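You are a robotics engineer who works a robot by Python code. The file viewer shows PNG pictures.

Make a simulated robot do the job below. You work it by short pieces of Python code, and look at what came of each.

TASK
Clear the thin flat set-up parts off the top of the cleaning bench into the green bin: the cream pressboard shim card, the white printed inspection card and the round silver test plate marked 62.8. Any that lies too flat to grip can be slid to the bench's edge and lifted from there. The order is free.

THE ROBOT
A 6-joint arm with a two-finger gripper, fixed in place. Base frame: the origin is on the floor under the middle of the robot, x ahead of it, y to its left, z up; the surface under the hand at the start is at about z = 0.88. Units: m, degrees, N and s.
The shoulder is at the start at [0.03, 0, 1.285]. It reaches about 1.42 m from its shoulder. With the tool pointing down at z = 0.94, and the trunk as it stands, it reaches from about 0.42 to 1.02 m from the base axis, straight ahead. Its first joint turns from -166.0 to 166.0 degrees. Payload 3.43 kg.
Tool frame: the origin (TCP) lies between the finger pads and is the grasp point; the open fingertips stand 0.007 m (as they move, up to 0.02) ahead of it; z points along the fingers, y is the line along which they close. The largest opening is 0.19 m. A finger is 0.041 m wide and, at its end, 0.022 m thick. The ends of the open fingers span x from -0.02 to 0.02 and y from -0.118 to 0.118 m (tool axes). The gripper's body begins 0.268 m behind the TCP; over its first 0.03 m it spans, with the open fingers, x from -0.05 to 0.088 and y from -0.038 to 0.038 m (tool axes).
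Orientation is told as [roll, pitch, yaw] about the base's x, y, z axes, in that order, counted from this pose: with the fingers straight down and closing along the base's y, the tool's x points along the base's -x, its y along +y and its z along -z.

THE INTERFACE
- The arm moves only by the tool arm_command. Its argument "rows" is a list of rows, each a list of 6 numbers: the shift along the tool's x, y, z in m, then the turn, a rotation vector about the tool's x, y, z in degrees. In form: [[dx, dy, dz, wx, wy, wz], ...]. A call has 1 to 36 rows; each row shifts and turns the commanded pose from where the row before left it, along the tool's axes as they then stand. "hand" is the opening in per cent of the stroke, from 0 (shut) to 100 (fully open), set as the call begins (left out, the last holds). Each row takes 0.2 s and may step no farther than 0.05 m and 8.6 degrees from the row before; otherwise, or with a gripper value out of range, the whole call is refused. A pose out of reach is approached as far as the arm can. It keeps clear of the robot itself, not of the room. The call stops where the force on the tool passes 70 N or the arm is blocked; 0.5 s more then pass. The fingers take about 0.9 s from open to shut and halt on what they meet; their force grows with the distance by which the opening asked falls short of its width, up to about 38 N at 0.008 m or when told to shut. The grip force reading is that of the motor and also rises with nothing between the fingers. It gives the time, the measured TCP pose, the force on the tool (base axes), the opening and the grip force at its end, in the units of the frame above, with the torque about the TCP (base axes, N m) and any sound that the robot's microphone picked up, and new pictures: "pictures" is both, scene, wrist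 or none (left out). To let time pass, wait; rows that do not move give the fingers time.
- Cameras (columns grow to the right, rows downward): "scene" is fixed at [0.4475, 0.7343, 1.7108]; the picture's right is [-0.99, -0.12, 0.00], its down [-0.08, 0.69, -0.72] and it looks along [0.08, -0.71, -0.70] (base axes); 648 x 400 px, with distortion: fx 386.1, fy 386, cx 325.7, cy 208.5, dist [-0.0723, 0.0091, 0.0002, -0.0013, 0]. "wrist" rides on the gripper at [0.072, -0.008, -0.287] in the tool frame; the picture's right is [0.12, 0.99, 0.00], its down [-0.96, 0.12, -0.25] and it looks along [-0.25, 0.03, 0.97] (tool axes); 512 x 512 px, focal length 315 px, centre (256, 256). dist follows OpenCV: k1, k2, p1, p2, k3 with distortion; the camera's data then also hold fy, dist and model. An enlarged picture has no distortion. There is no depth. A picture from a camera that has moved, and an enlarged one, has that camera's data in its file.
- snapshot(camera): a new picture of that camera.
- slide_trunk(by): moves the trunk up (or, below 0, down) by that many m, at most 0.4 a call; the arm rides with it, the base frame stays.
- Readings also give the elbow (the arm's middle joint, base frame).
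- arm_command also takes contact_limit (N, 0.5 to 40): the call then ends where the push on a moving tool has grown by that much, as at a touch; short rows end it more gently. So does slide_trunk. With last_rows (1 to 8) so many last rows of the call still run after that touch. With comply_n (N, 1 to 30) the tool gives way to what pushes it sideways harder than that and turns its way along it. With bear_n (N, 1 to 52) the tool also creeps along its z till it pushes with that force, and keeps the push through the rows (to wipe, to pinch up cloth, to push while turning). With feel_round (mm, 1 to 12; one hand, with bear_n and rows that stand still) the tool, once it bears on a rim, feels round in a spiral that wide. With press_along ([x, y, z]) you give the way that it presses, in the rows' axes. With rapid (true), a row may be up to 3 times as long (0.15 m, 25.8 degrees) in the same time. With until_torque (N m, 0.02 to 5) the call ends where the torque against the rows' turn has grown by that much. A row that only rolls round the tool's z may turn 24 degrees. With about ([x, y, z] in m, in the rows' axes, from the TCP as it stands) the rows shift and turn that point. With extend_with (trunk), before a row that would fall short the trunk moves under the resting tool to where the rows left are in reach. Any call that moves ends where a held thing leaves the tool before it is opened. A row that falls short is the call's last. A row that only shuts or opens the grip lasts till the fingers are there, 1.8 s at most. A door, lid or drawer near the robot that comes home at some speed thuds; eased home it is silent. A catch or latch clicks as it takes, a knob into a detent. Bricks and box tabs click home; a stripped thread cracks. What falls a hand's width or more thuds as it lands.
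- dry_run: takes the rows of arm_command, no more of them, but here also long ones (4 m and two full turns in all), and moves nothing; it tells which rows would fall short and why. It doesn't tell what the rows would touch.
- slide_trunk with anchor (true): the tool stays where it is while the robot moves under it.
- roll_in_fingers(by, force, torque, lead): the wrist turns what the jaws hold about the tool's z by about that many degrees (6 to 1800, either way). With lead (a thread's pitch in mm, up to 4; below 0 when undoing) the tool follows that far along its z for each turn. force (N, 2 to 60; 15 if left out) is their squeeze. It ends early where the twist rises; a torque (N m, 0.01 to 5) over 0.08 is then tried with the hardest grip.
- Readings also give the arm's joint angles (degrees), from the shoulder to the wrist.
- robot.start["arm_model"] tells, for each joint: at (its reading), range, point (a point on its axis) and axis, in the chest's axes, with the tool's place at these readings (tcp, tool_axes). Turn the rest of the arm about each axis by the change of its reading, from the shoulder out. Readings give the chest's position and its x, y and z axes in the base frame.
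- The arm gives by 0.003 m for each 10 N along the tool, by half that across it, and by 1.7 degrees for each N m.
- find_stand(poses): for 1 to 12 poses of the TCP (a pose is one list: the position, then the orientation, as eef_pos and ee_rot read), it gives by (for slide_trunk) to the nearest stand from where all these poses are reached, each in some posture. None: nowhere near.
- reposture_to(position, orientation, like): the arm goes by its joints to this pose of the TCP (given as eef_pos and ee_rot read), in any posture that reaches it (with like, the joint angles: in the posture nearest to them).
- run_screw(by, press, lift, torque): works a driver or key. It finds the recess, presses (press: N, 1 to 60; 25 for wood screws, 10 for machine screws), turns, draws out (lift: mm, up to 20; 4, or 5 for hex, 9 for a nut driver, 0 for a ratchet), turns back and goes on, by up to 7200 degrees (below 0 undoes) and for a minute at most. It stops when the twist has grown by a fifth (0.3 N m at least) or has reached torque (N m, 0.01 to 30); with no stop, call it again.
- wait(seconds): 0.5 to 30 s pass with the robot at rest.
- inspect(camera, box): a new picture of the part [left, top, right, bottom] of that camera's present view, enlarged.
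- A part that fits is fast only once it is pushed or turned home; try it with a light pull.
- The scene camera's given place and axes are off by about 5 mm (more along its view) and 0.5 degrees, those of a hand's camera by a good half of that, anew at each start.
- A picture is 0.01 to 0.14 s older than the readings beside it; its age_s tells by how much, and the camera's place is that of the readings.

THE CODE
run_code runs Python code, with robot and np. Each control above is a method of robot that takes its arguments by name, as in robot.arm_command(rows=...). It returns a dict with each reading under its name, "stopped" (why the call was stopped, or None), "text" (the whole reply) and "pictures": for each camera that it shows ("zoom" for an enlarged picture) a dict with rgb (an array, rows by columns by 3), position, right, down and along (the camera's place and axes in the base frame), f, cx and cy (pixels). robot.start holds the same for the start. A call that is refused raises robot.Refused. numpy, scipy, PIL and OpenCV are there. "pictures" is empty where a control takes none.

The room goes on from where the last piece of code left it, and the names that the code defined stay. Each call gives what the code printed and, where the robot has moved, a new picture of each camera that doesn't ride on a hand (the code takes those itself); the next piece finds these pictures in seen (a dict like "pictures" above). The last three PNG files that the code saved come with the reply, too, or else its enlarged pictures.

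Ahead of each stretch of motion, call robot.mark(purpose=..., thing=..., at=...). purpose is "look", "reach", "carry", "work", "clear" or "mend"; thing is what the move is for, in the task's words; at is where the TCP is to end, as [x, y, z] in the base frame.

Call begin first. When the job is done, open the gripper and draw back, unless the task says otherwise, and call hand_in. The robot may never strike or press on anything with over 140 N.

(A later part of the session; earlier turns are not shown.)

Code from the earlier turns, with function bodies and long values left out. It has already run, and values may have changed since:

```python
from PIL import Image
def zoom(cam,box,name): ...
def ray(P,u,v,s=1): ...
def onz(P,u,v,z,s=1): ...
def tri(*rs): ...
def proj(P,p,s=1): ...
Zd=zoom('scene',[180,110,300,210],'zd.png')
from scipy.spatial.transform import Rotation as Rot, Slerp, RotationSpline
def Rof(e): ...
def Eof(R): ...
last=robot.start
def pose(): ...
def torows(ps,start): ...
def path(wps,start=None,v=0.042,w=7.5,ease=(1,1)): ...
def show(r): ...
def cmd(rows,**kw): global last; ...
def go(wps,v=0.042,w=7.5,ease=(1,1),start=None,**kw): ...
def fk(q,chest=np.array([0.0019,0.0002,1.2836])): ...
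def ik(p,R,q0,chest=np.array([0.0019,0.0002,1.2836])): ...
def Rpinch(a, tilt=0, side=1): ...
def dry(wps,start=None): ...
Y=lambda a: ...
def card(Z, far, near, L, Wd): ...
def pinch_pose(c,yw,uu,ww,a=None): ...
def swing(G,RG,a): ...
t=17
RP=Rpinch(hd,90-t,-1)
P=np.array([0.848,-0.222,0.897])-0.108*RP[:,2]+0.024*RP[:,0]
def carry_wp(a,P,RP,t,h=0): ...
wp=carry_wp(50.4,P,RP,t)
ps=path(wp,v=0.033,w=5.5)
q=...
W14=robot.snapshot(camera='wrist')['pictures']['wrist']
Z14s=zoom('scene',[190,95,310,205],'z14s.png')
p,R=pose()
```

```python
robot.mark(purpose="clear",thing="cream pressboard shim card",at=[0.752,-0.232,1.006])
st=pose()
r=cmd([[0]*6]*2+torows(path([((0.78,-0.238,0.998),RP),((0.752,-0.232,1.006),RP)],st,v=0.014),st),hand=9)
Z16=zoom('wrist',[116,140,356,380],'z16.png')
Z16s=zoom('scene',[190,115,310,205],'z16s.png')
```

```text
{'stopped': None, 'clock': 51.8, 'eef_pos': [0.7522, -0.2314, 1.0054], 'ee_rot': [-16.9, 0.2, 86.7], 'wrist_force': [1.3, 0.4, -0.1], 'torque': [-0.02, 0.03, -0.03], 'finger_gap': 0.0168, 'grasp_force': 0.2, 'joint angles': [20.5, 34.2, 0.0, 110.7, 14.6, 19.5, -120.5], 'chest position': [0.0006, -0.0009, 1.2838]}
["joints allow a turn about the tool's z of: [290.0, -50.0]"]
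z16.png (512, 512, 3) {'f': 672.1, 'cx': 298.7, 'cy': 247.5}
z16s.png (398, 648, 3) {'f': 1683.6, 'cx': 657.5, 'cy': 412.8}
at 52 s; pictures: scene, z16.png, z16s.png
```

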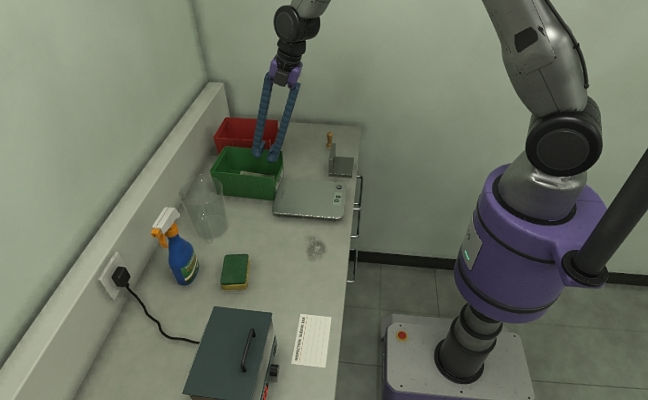

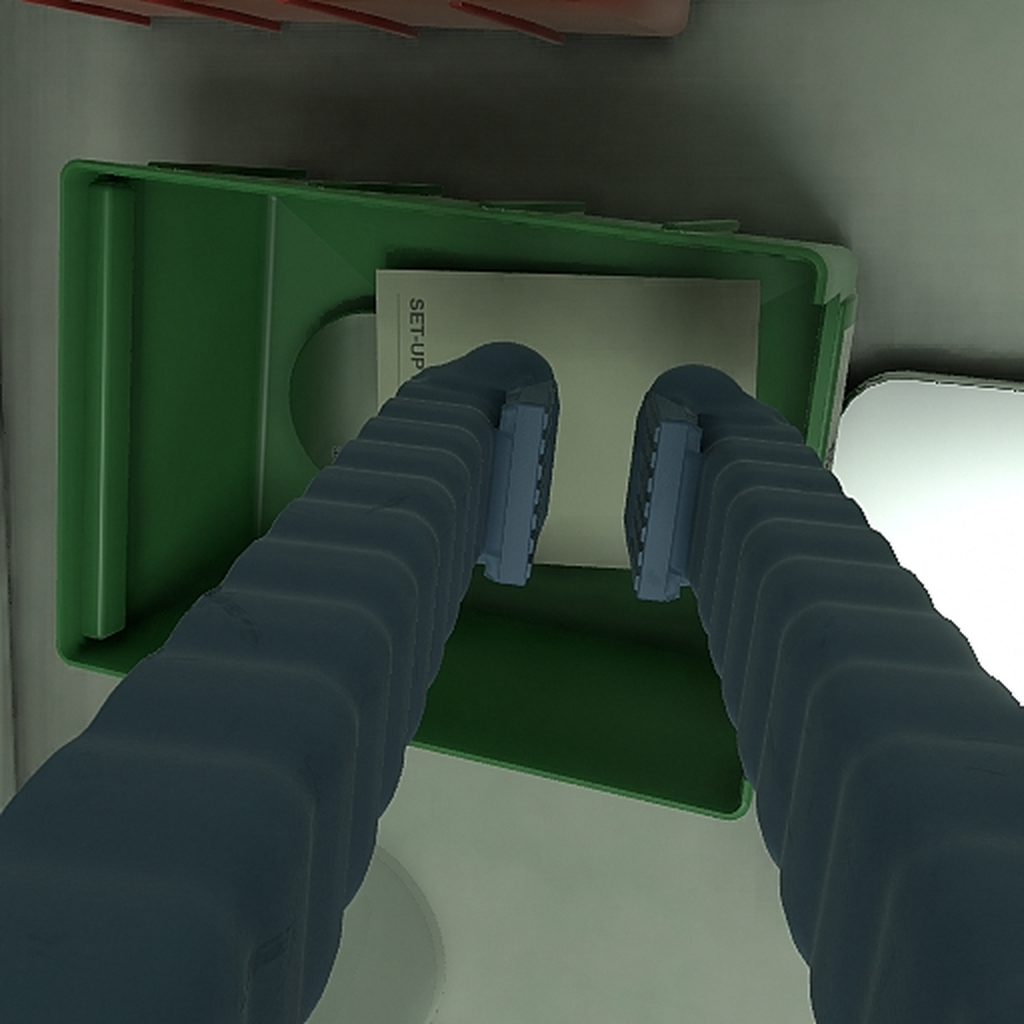

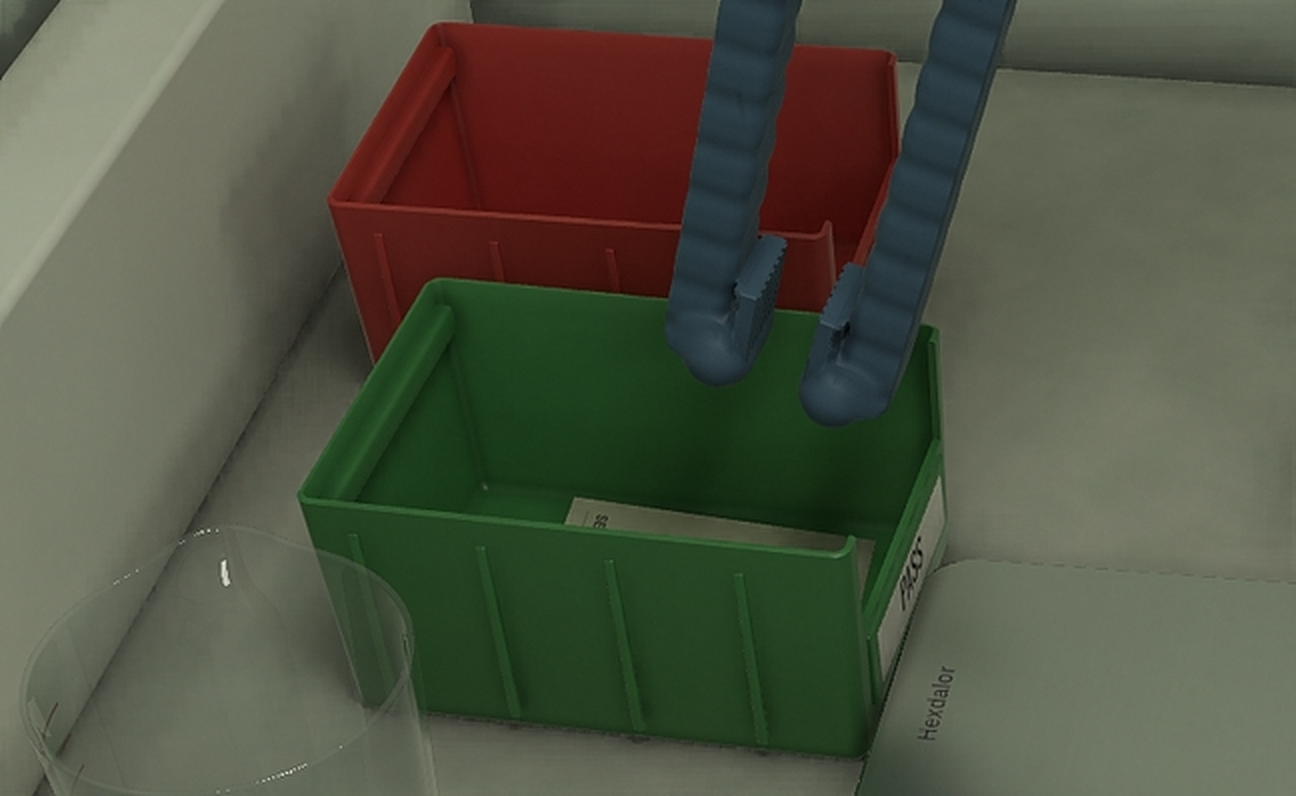

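```python
RB=Rpinch(2,68,-1)
robot.mark(purpose="mend",thing="green bin",at=[0.915,-0.217,0.941])
wp=[((0.80,-0.228,0.965),Rpinch(2.5,71,-1)),((0.848,-0.226,0.941),RB)]
print(robot.dry_run(rows=torows(path(wp+[((0.915,-0.217,0.941),RB)],v=0.025),pose()))['text'])
r=go(wp,v=0.025)
r=go([((0.915,-0.217,0.941),Rpinch(0,68,-1))],v=0.008,contact_limit=7)
Z17=zoom('wrist',[136,140,416,420],'z17.png')
Z17s=zoom('scene',[180,110,300,210],'z17s.png')
```

```text
every row is in reach
{'stopped': None, 'clock': 53.8, 'eef_pos': [0.8477, -0.2252, 0.9409], 'ee_rot': [-21.8, -0.2, 88.3], 'wrist_force': [0.5, 0.2, 0.4], 'torque': [-0.03, 0.0, -0.01], 'finger_gap': 0.0168, 'grasp_force': 0.0, 'joint angles': [18.5, 43.8, 0.0, 103.3, 28.2, 13.4, -133.2], 'chest position': [0.0008, -0.001, 1.2838]}
["joints allow a turn about the tool's z of: [310.0, -40.0]"]
{'stopped': None, 'clock': 57.1, 'eef_pos': [0.915, -0.2188, 0.9425], 'ee_rot': [-22.2, 0.3, 89.8], 'wrist_force': [-0.7, -0.7, 0.2], 'torque': [0.02, 0.01, -0.03], 'finger_gap': 0.0168, 'grasp_force': 0.0, 'joint angles': [16.6, 47.9, 0.0, 93.0, 19.1, 18.6, -123.6], 'chest position': [0.001, -0.0009, 1.2838]}
["joints allow a turn about the tool's z of: [290.0, -50.0]"]
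z17.png (512, 512, 3) {'f': 576.1, 'cx': 219.4, 'cy': 212.1}
z17s.png (398, 648, 3) {'f': 1513.7, 'cx': 663.8, 'cy': 392.0}
at 57 s; pictures: scene, z17.png, z17s.png
```

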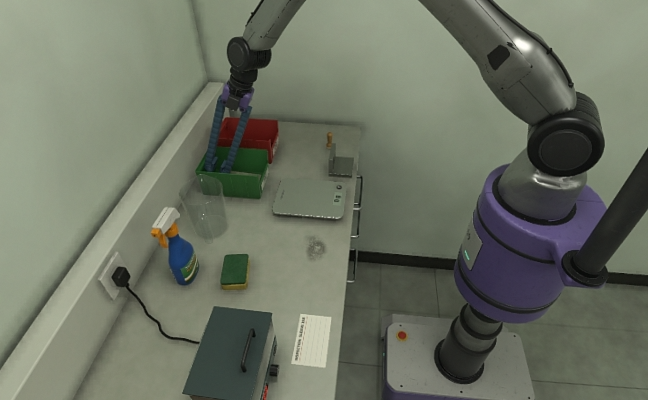

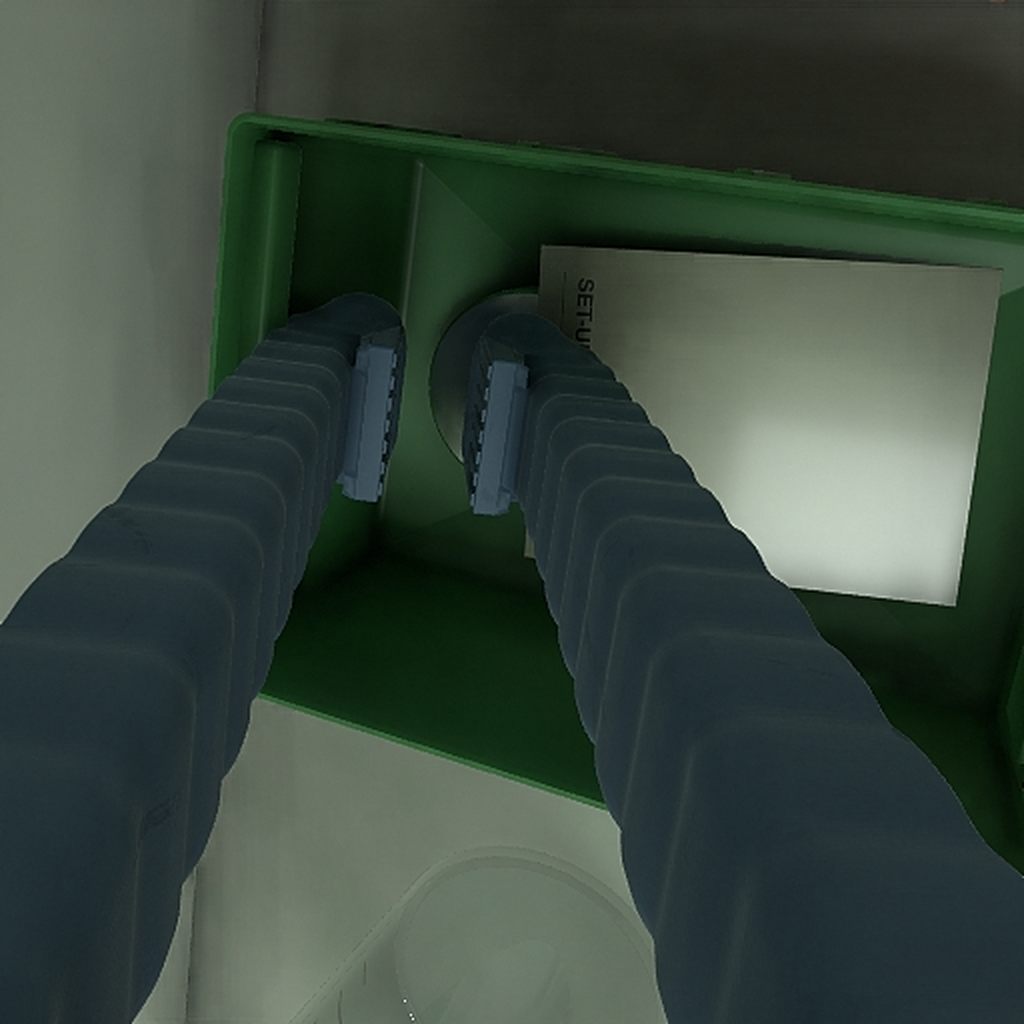

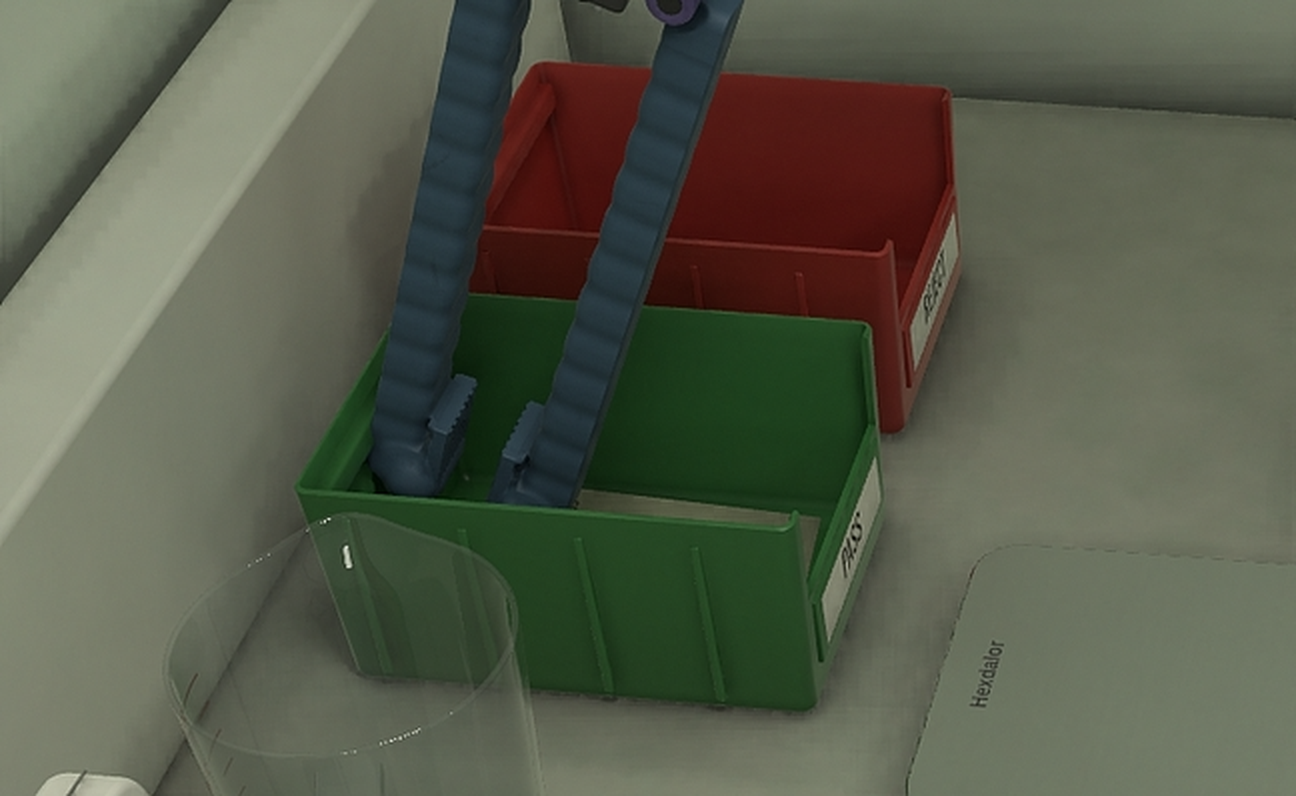

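```python
print('bin offset',onz(Z17s,297,487,.965,2)-onz(Zd,283,491,.965,2))
robot.mark(purpose="clear",thing="green bin",at=[0.835,-0.216,1.03])
r=go([((0.888,-0.218,0.95),Rpinch(0,69,-1)),((0.86,-0.218,0.99),Rpinch(2,72,-1)),((0.835,-0.216,1.03),Rpinch(5,75,-1))],v=0.03,ease=(1,0))
assert r['stopped'] is None and np.linalg.norm(r['wrist_force'])<2.5
robot.mark(purpose="reach",thing="white printed inspection card",at=[0.533,0.306,0.901])
wp=[((0.73,-0.13,1.05),Rpinch(25,84,-1)),((0.575,0.18,0.99),Y(14)),((0.537,0.295,0.94),Y(1)),((0.533,0.306,0.914),Y(0))]
d=robot.dry_run(rows=torows(path(wp),pose()))['text']; print(d); assert 'every row' in d
r=go(wp,hand=21)
Z18=zoom('wrist',[146,140,366,360],'z18.png')
```

```text
bin offset [-0.0046 -0.0031  0.    ]
{'stopped': None, 'clock': 59.2, 'eef_pos': [0.836, -0.2173, 1.0295], 'ee_rot': [-14.7, -0.2, 85.0], 'wrist_force': [0.3, 0.2, 1.3], 'torque': [0.01, -0.02, -0.01], 'finger_gap': 0.0168, 'grasp_force': 0.1, 'joint angles': [16.7, 38.7, 0.0, 95.6, 6.1, 31.4, -106.4], 'chest position': [0.0009, -0.0009, 1.2838]}
["joints allow a turn about the tool's z of: [280.0, -60.0]"]
every row is in reach
{'stopped': None, 'clock': 63.4, 'eef_pos': [0.5306, 0.3062, 0.9139], 'ee_rot': [0.0, -0.1, 0.1], 'wrist_force': [0.0, 0.2, 1.1], 'torque': [0.0, 0.02, -0.02], 'finger_gap': 0.0401, 'grasp_force': 0.1, 'joint angles': [-31.6, 37.2, 0.0, 120.5, -0.5, 22.2, 32.0], 'chest position': [0.0007, -0.0007, 1.2838]}
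["joints allow a turn about the tool's z of: [140.0, -200.0]"]
z18.png (512, 512, 3) {'f': 733.3, 'cx': 256.0, 'cy': 270.0}
at 63 s; pictures: scene, z18.png
```

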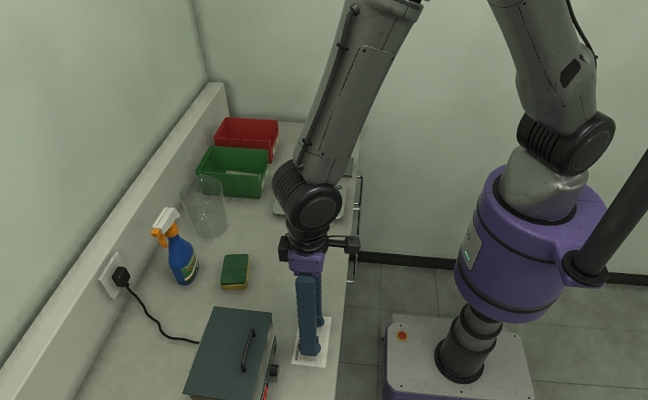

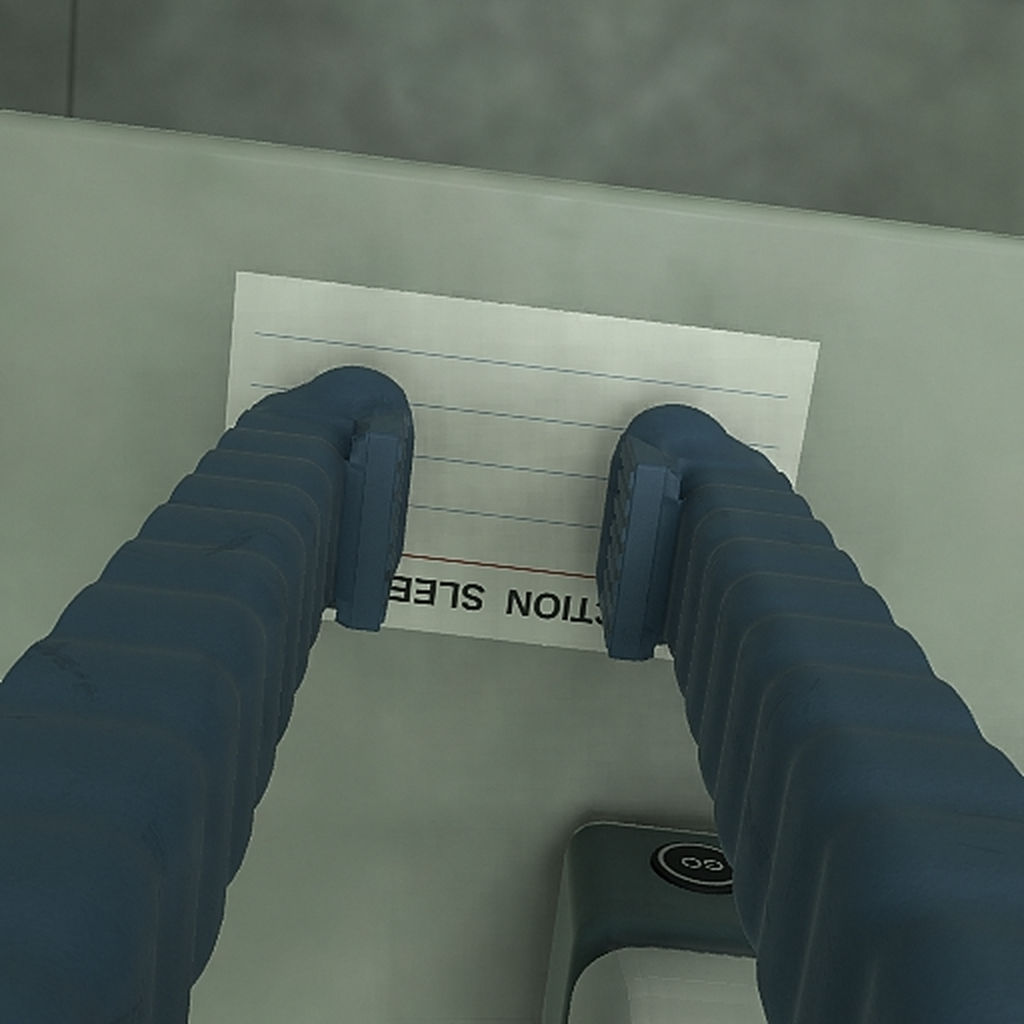

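```python
c,yw=card(Z18,(236,271),(820,342),.127,.0762)
r=cmd([[0,0,0.005,0,0,0],[0,0,0.0045,0,0,0],[0,0,0.0025,0,0,0]])
robot.mark(purpose="work",thing="white printed inspection card",at=[0.48,0.21,0.90])
st=pose(); z=st[0][2]
r=cmd([[0]*6]*3+torows(path([((0.496,0.232,z),Y(33))],st,v=0.007,w=3),st),bear_n=10)
Z19=zoom('wrist',[146,140,366,360],'z19.png')
```

```text
corner [0.4876 0.3685 0.8808] len 0.12772548183758511 centre [0.5258 0.305  0.8808] yaw 0.03982313043616513
{'stopped': None, 'clock': 64.5, 'eef_pos': [0.5304, 0.3069, 0.9022], 'ee_rot': [0.1, -0.1, 0.1], 'wrist_force': [-0.2, 0.8, 0.2], 'torque': [-0.02, 0.02, 0.03], 'finger_gap': 0.0401, 'grasp_force': 0.1, 'joint angles': [-31.5, 38.4, 0.0, 120.5, -0.3, 20.9, 31.7], 'chest position': [0.0007, -0.0008, 1.2838]}
["joints allow a turn about the tool's z of: [140.0, -200.0]"]
{'stopped': None, 'clock': 68.4, 'eef_pos': [0.4976, 0.2331, 0.8994], 'ee_rot': [0.2, 0.0, 33.0], 'wrist_force': [1.2, 2.8, 10.5], 'torque': [-0.01, -0.05, -0.03], 'finger_gap': 0.0401, 'grasp_force': 0.1, 'joint angles': [-26.3, 35.7, 0.0, 129.7, 0.5, 14.5, -7.1], 'chest position': [0.0005, -0.001, 1.2838]}
["joints allow a turn about the tool's z of: [180.0, -170.0]"]
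z19.png (512, 512, 3) {'f': 733.3, 'cx': 256.0, 'cy': 270.0}
at 68 s; pictures: scene, z19.png
```

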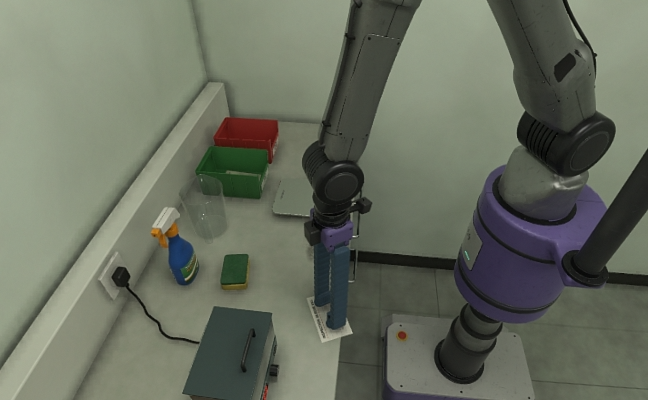

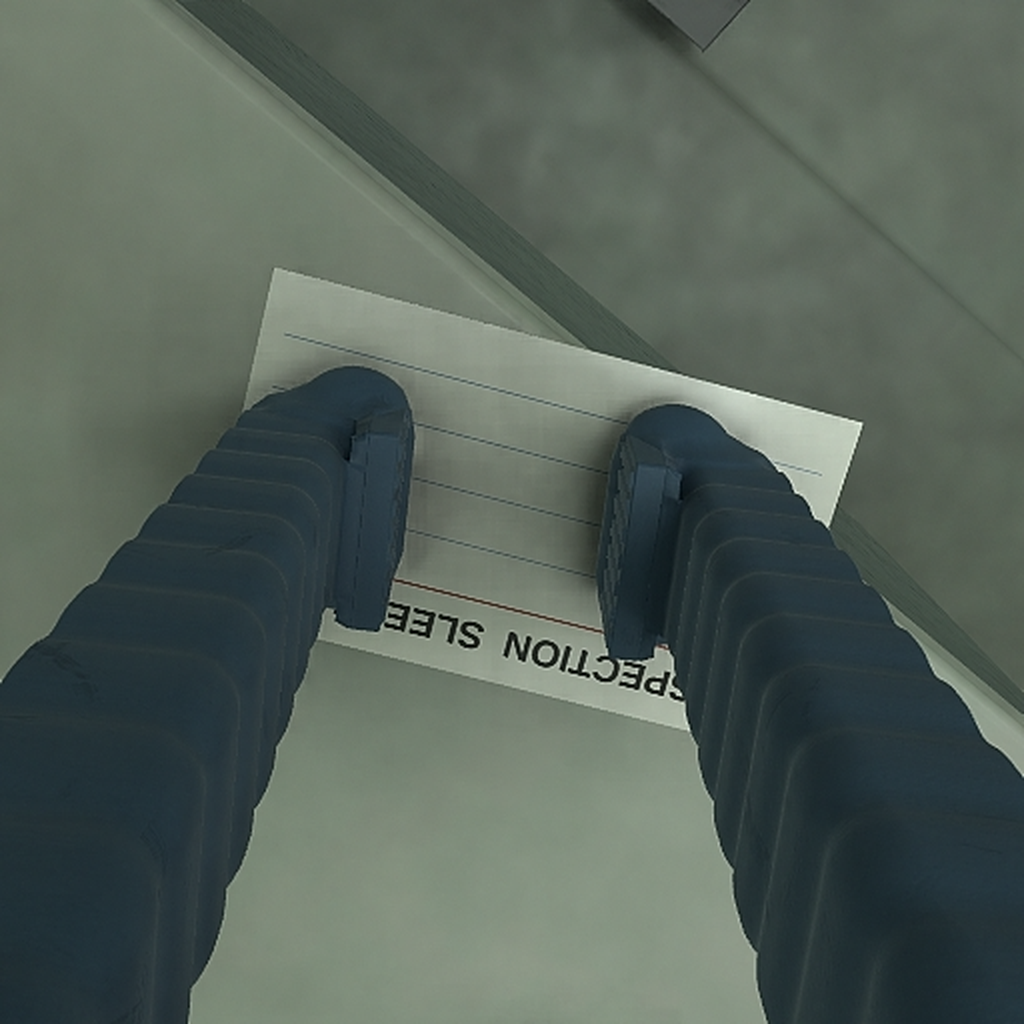

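```python
c,yw=card(Z19,(275,267),(863,423),.127,.0762)
e=onz(Z19,550,335,.879,2); print('edge',onz(Z19,152,0,.879,2),e)
st=pose(); p=st[0]; dy=39-yw+2
off=Rot.from_euler('z',dy-2,degrees=True).apply(c-p)
tgt=np.array([e[0]+0.0125-off[0],p[1]-0.025,p[2]]); print(tgt,dy)
r=go([(tgt,Y(last['ee_rot'][2]+dy))],v=0.006,w=2.6,bear_n=10)
Z20=zoom('wrist',[146,140,366,360],'z20.png')
Z20s=zoom('scene',[290,265,400,355],'z20s.png')
```

```text
corner [0.4346 0.2776 0.8808] len 0.1278122589344037 centre [0.496  0.2361 0.8808] yaw 25.00336996648642
edge [0.463 0.111 0.879] [0.4631 0.2146 0.879 ]
[0.4779 0.2081 0.8994] 15.99663003351358
{'stopped': None, 'clock': 70.4, 'eef_pos': [0.478, 0.2071, 0.8998], 'ee_rot': [-0.3, -0.4, 49.0], 'wrist_force': [3.9, -1.3, 11.3], 'torque': [-0.01, 0.0, -0.09], 'finger_gap': 0.0401, 'grasp_force': 0.1, 'joint angles': [-24.8, 34.5, 0.0, 134.0, -0.1, 11.0, -24.0], 'chest position': [0.0004, -0.0009, 1.2839]}
["joints allow a turn about the tool's z of: [190.0, -150.0]"]
z20.png (512, 512, 3) {'f': 733.3, 'cx': 256.0, 'cy': 270.0}
z20s.png (398, 648, 3) {'f': 1670.2, 'cx': 238.7, 'cy': -244.9}
at 70 s; pictures: scene, z20.png, z20s.png
```

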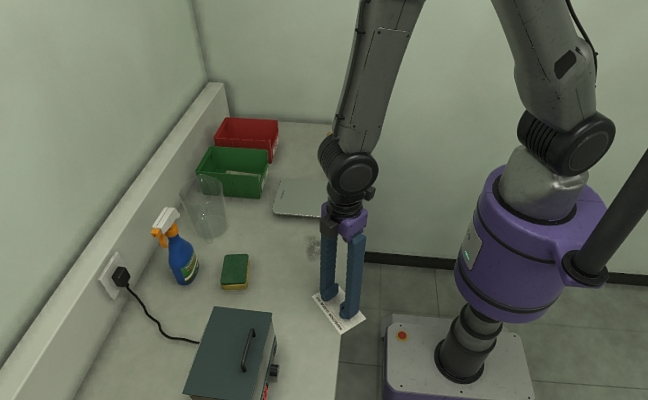

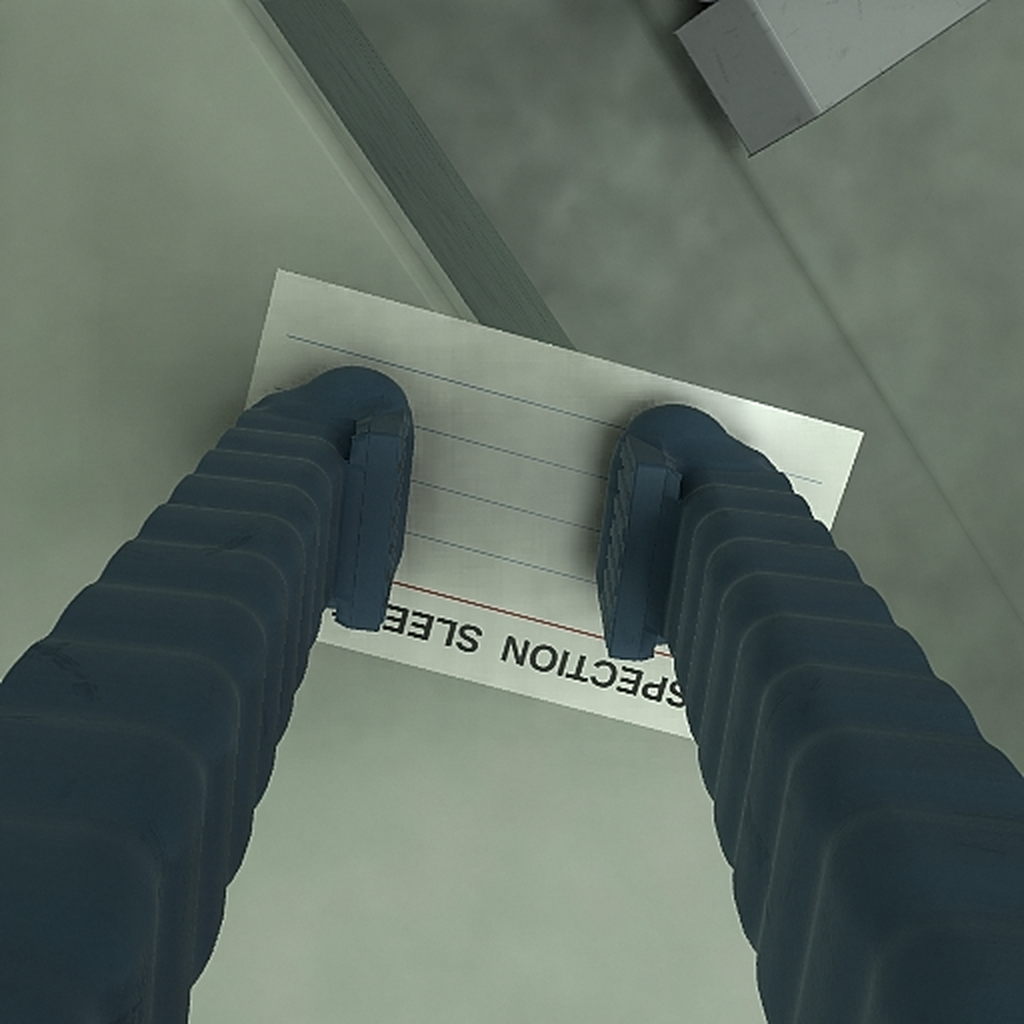

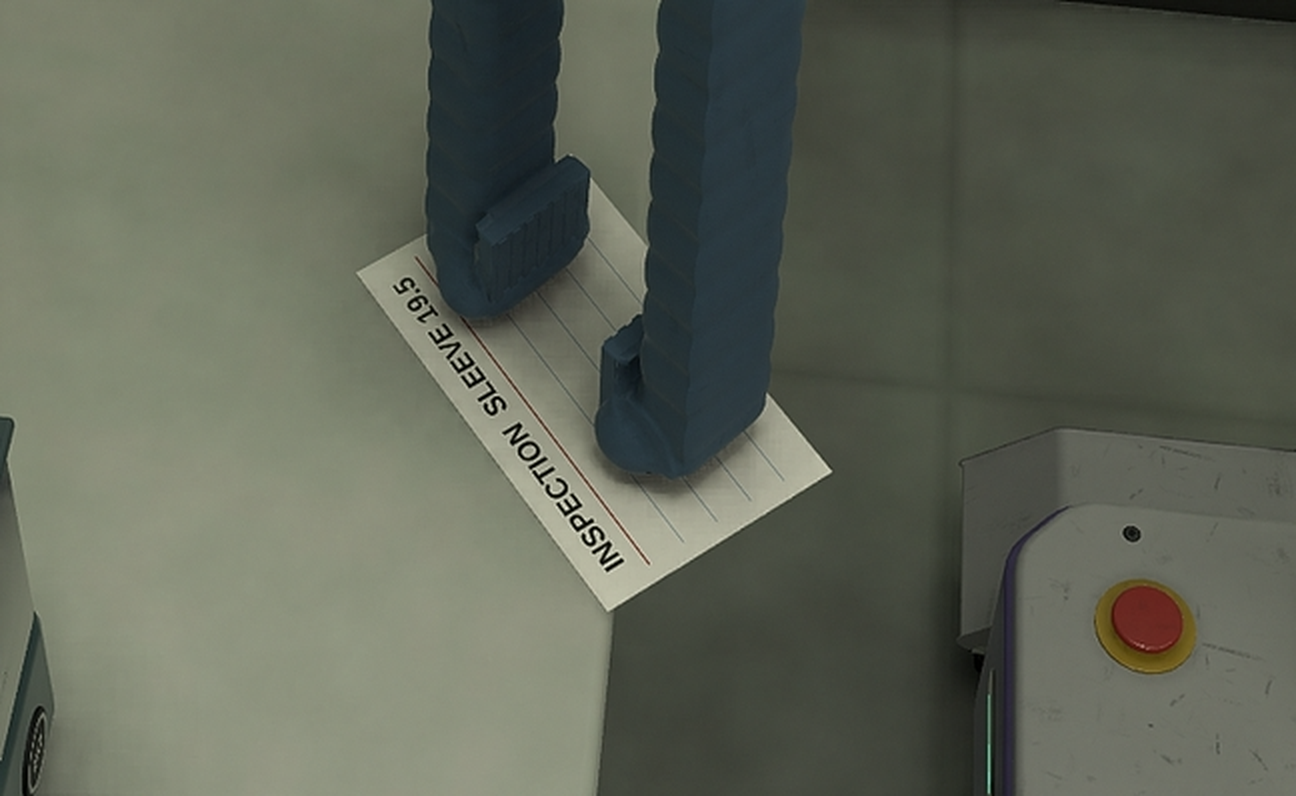

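```python
c,yw=card(Z20,(278,268),(864,433),.127,.0762)
print('edge',onz(Z20,455,312,.879,2))
a,b=onz(Z20s,356,272,.88,2),onz(Z20s,833,472,.88,2); print('scene centre',(a+b)/2,'edge',onz(Z20s,612,640,.88,2))
G,RG=pinch_pose(c,yw,0.052,0.018); print(G,Eof(RG))
def swing(G,RG,a):
    p,R=pose(); pre=G-RG[:,2]*0.050
    return [(p+[0,0,0.02],R),(p+[-0.012,0.035,0.05],Rpinch(a,72,-1)),(pre+[0.012,0.0,0.058],Rpinch(a,35,-1)),(pre+[-0.002,0.003,0.023],Rpinch(a,10,-1)),(pre+[0,0,0.002],RG)]
st=pose(); p,R=st
pre=[(p+[0,0,0.002],R),(p+[0,0,0.006],R)]
wp=swing(G,RG,90-yw); ps=pre+path(wp,pre[-1],v=0.016,w=5.5); print(len(ps))
q=np.array(last['joint angles'])
for pp,RR in ps: q,e=ik(pp,RR,q)
print(q.round(0),fk(q)[2][5])
print(robot.dry_run(rows=torows(ps,st))['text'])
```

```text
corner [0.4075 0.2335 0.8808] len 0.12750065325289411 centre [0.4776 0.2094 0.8808] yaw 40.066727649548284
edge [0.4647 0.164  0.879 ]
scene centre [0.4755 0.2244 0.88  ] edge [0.4619 0.3048 0.88  ]
[0.4303 0.2376 0.883 ] [-90.       0.      40.0667]
22
[-80.  82.  -0. 100. -50.  89.  91.] [0.131  0.5935 0.8851]
every row is in reach
at 70 s; pictures: scene
```

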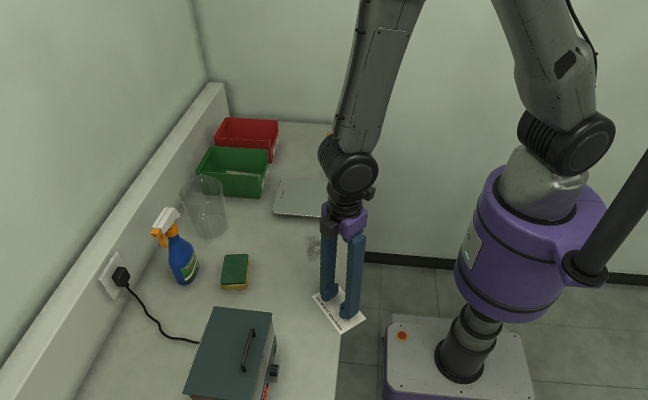

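```python
robot.mark(purpose="reach",thing="white printed inspection card",at=[0.429,0.237,0.881])
r=cmd(torows(ps,st))
Z21=zoom('wrist',[186,170,326,310],'z21.png')
Z21s=zoom('scene',[300,275,410,365],'z21s.png')
```

```text
{'stopped': None, 'clock': 76.0, 'eef_pos': [0.3984, 0.2747, 0.8826], 'ee_rot': [-90.1, 0.5, 40.2], 'wrist_force': [0.6, -0.7, 0.8], 'torque': [-0.02, 0.0, 0.01], 'finger_gap': 0.0401, 'grasp_force': 0.1, 'joint angles': [-80.5, 82.6, 0.0, 99.5, -49.7, 88.8, 91.1], 'chest position': [0.0003, 0.0002, 1.283]}
["joints allow a turn about the tool's z of: [80.0, -260.0]"]
z21.png (512, 512, 3) {'f': 1152.3, 'cx': 256.0, 'cy': 314.5}
z21s.png (398, 648, 3) {'f': 1661.9, 'cx': 195.3, 'cy': -286.9}
at 76 s; pictures: scene, z21.png, z21s.png
```

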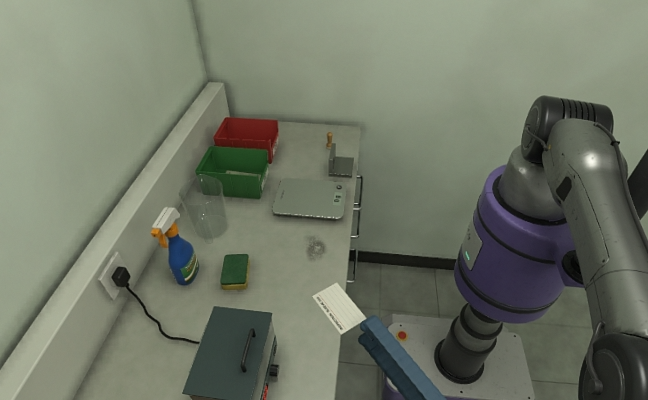

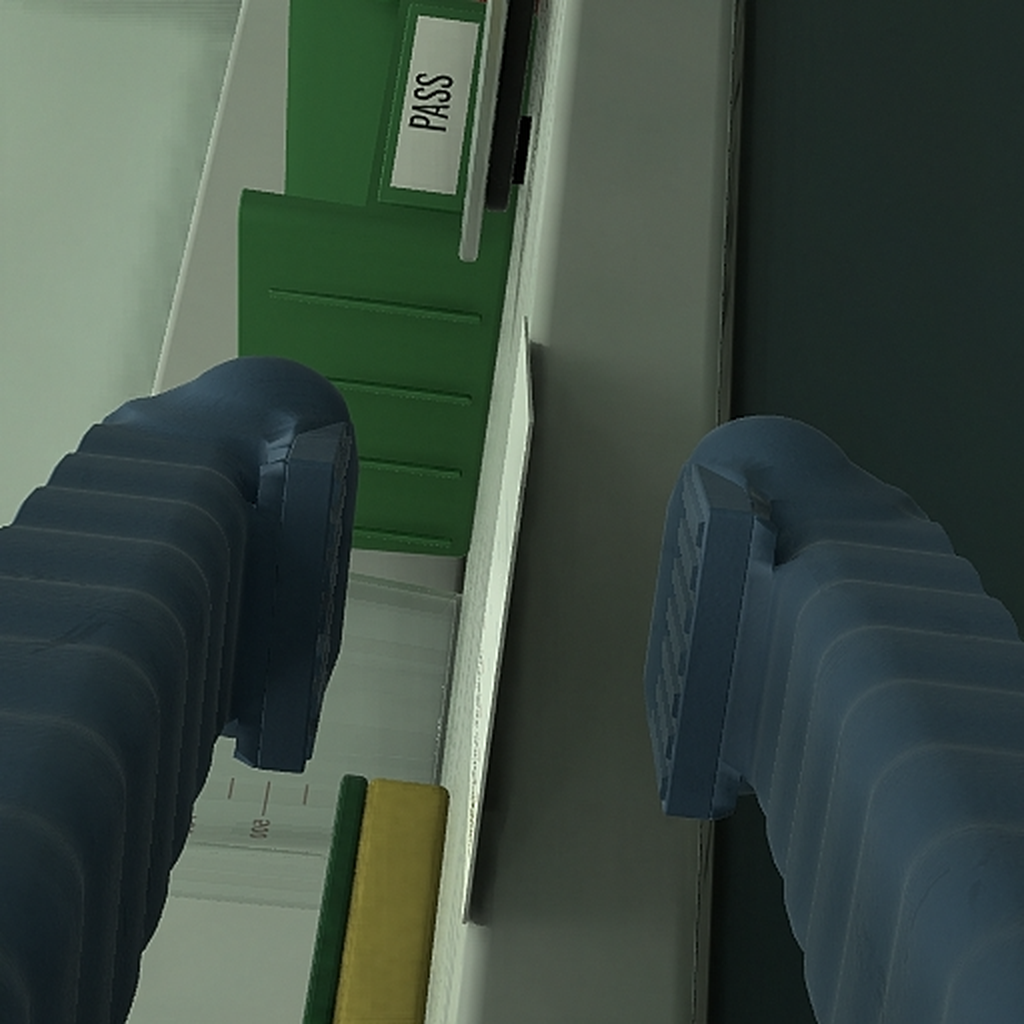

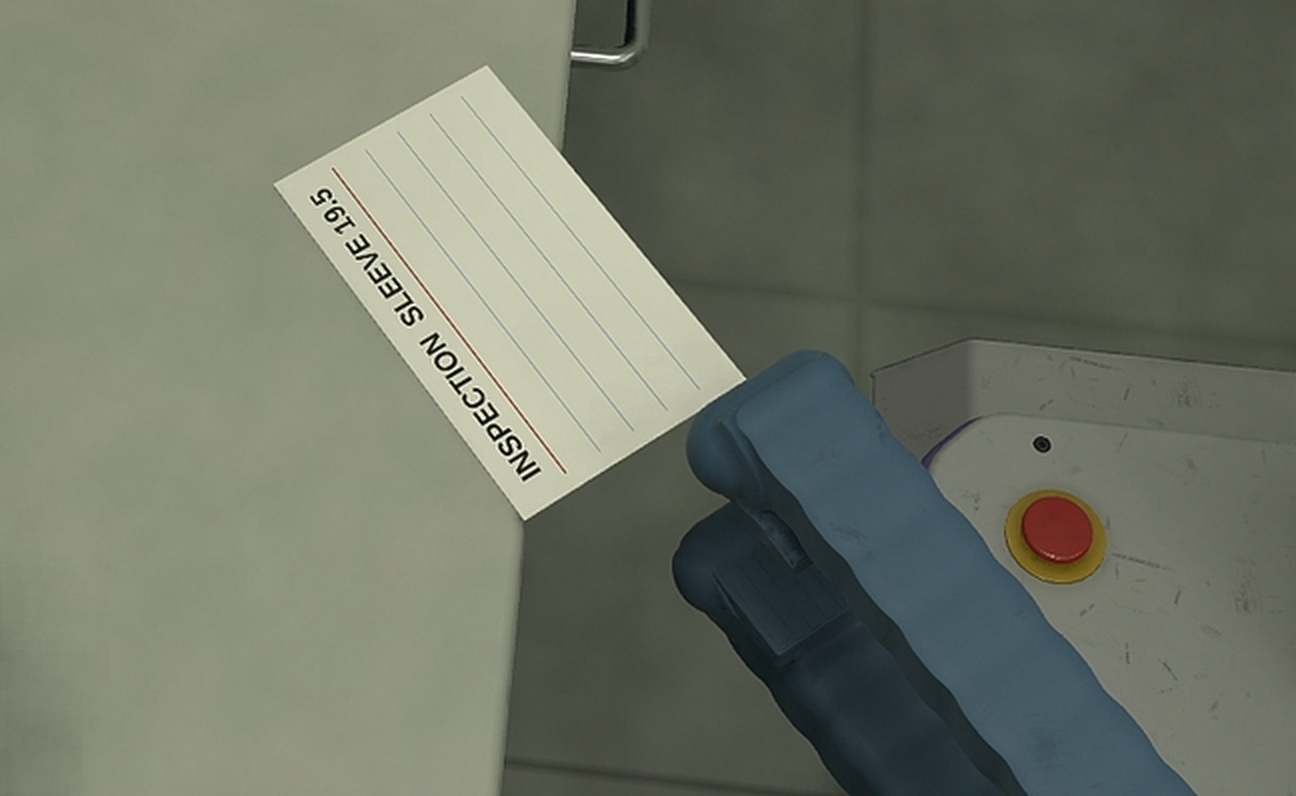

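```python
fx=onz(Z21s,672,567,.853,2); ex=onz(Z21s,522,545,.88,2); room=ex[0]-fx[0]; print(fx,ex,room)
p,R=pose(); G2=np.array([p[0]+room-0.0075,0.2365,0.882]); print(G2)
r=go([(G2,RG)],v=0.014)
assert r['stopped'] is None and np.linalg.norm(r['wrist_force'])<2.5
r=cmd([[0]*6],hand=0)
Z22=zoom('wrist',[186,170,326,310],'z22.png')
Z22s=zoom('scene',[300,275,410,365],'z22s.png')
p,R=pose(); ct=R.T@(c+[-0.001,0,0]-p); print('card centre in tool',ct)
t=20
RP=Rpinch(0,90-t,-1); P=np.array([0.915,-0.219,0.898])-(ct[2]+0.0635)*RP[:,2]-ct[0]*RP[:,0]; print(P)
wp=[(p+[-0.001,0.001,0.03],R),(np.array([0.51,0.19,1.02]),Rpinch(50,30,-1)),(np.array([0.65,0.0,1.115]),Rpinch(40,64,-1)),(np.array([0.765,-0.19,1.135]),Rpinch(15,72,-1)),(P-RP[:,2]*0.10,RP)]
ps=path(wp,v=0.033,w=5.5); q=np.array(last['joint angles'])
for pp,RR in ps:
    q,e=ik(pp,RR,q); k=pp+RR@[-.057,0,.116]; print(pp,q.round(0),k,'to jug',round(np.hypot(k[0]-.873,k[1]+.02)-.065,3))
print(robot.dry_run(rows=torows(ps,pose()))['text'])
```

```text
[0.4218 0.291  0.853 ] [0.4627 0.3034 0.88  ] 0.040893733501302265
[0.4318 0.2365 0.882 ]
{'stopped': None, 'clock': 77.5, 'eef_pos': [0.4317, 0.237, 0.882], 'ee_rot': [-90.0, -0.2, 40.1], 'wrist_force': [0.1, -0.2, -0.1], 'torque': [-0.01, -0.01, 0.0], 'finger_gap': 0.0401, 'grasp_force': 0.0, 'joint angles': [-76.4, 82.4, 0.0, 103.7, -53.9, 86.4, 95.1], 'chest position': [0.0004, 0.0001, 1.283]}
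["joints allow a turn about the tool's z of: [70.0, -260.0]"]
{'stopped': None, 'clock': 78.3, 'eef_pos': [0.4307, 0.2388, 0.8808], 'ee_rot': [-90.0, -0.1, 40.1], 'wrist_force': [-0.1, 0.5, 1.0], 'torque': [0.01, 0.03, -0.01], 'finger_gap': 0.0009, 'grasp_force': 31.6, 'joint angles': [-76.5, 82.4, 0.0, 103.7, -53.8, 86.4, 95.0], 'chest position': [0.0004, 0.0002, 1.283]}
['mean force: [-0.3, 0.06, 0.11]', "joints allow a turn about the tool's z of: [70.0, -260.0]"]
z22.png (512, 512, 3) {'f': 1152.3, 'cx': 256.0, 'cy': 314.5}
z22s.png (398, 648, 3) {'f': 1661.9, 'cx': 195.3, 'cy': -286.9}
card centre in tool [-0.0162  0.      0.052 ]
[ 0.8755 -0.2352  1.0065]
[0.4299 0.2395 0.8938] [-77.  81.  -0. 104. -54.  87.  95.] [0.5482 0.1875 0.8939] to jug 0.32
[0.4301 0.2396 0.918 ] [-77.  78.  -0. 107. -54.  85.  94.] [0.5484 0.1876 0.915 ] to jug 0.32
[0.437  0.2359 0.9419] [-76.  71.  -0. 113. -55.  81.  93.] [0.5548 0.1845 0.928 ] to jug 0.313
[0.4506 0.2284 0.9634] [-74.  65.  -0. 117. -57.  76.  92.] [0.5672 0.1784 0.9385] to jug 0.3
[0.4684 0.2181 0.9826] [-71.  59.  -0. 122. -60.  72.  91.] [0.5831 0.1702 0.9472] to jug 0.282
[0.4877 0.206  1.0002] [-67.  53.  -0. 125. -62.  68.  88.] [0.5999 0.161  0.9544] to jug 0.263
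[0.506  0.1931 1.0163] [-63.  47.  -0. 128. -65.  63.  85.] [0.6151 0.1518 0.9606] to jug 0.245
[0.5248 0.1764 1.0338] [-58.  41.  -0. 131. -68.  59.  81.] [0.6308 0.1411 0.9688] to jug 0.226
[0.5434 0.1553 1.0502] [-53.  36.  -0. 133. -71.  54.  76.] [0.6462 0.1265 0.9773] to jug 0.205
[0.5612 0.1323 1.0648] [-48.  31.   0. 135. -73.  50.  70.] [0.6605 0.1096 0.9852] to jug 0.184
[0.5786 0.1079 1.0778] [-42.  26.  -0. 136. -74.  45.  63.] [0.6741 0.0915 0.9923] to jug 0.163
[0.5957 0.0827 1.0894] [-35.  23.  -0. 135. -73.  40.  54.] [0.6871 0.0725 0.9986] to jug 0.143
[0.6128 0.0568 1.0995] [-28.  20.  -0. 134. -70.  35.  43.] [0.6997 0.053  1.0039] to jug 0.123
[0.63   0.0304 1.1079] [-21.  18.  -0. 132. -63.  31.  29.] [0.7119 0.0333 1.008 ] to jug 0.105
[0.6475 0.0037 1.1143] [-15.  17.  -0. 129. -52.  28.  10.] [0.7239 0.0137 1.0105] to jug 0.088
[ 0.6645 -0.0237  1.119 ] [ -9.  17.  -0. 127. -46.  25.  -4.] [ 0.7377 -0.0078  1.0136] to jug 0.071
[ 0.6798 -0.0522  1.1231] [ -5.  17.  -0. 125. -39.  24. -18.] [ 0.75   -0.0309  1.0167] to jug 0.059
[ 0.6944 -0.0812  1.1268] [ -0.  18.  -0. 123. -31.  23. -33.] [ 0.7613 -0.0548  1.0194] to jug 0.052
[ 0.7091 -0.1101  1.1299] [  4.  19.  -0. 120. -22.  23. -49.] [ 0.7724 -0.0788  1.0217] to jug 0.052
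[ 0.725  -0.1385  1.1325] [  8.  20.  -0. 117. -14.  24. -64.] [ 0.7842 -0.1023  1.0235] to jug 0.056
[ 0.743  -0.1655  1.1343] [ 12.  22.  -0. 112.  -6.  26. -78.] [ 0.7977 -0.1246  1.0246] to jug 0.064
[ 0.7647 -0.1898  1.135 ] [ 14.  25.  -0. 107.  -0.  30. -89.] [ 0.8142 -0.144   1.0247] to jug 0.072
[ 0.7892 -0.2085  1.1289] [  17.   27.   -0.  104.    4.   30. -100.] [ 0.8355 -0.1584  1.0191] to jug 0.078
[ 0.815  -0.2232  1.1156] [  18.   30.   -0.  101.    9.   31. -110.] [ 0.8581 -0.1695  1.0063] to jug 0.085
[ 0.8324 -0.2314  1.1056] [  19.   32.   -0.   98.   11.   31. -116.] [ 0.8733 -0.1755  0.9964] to jug 0.09
[ 0.8413 -0.2352  1.1005] [  19.   34.   -0.   97.   13.   31. -119.] [ 0.881  -0.1782  0.9915] to jug 0.093
every row is in reach
at 78 s; pictures: scene, z22.png, z22s.png
```

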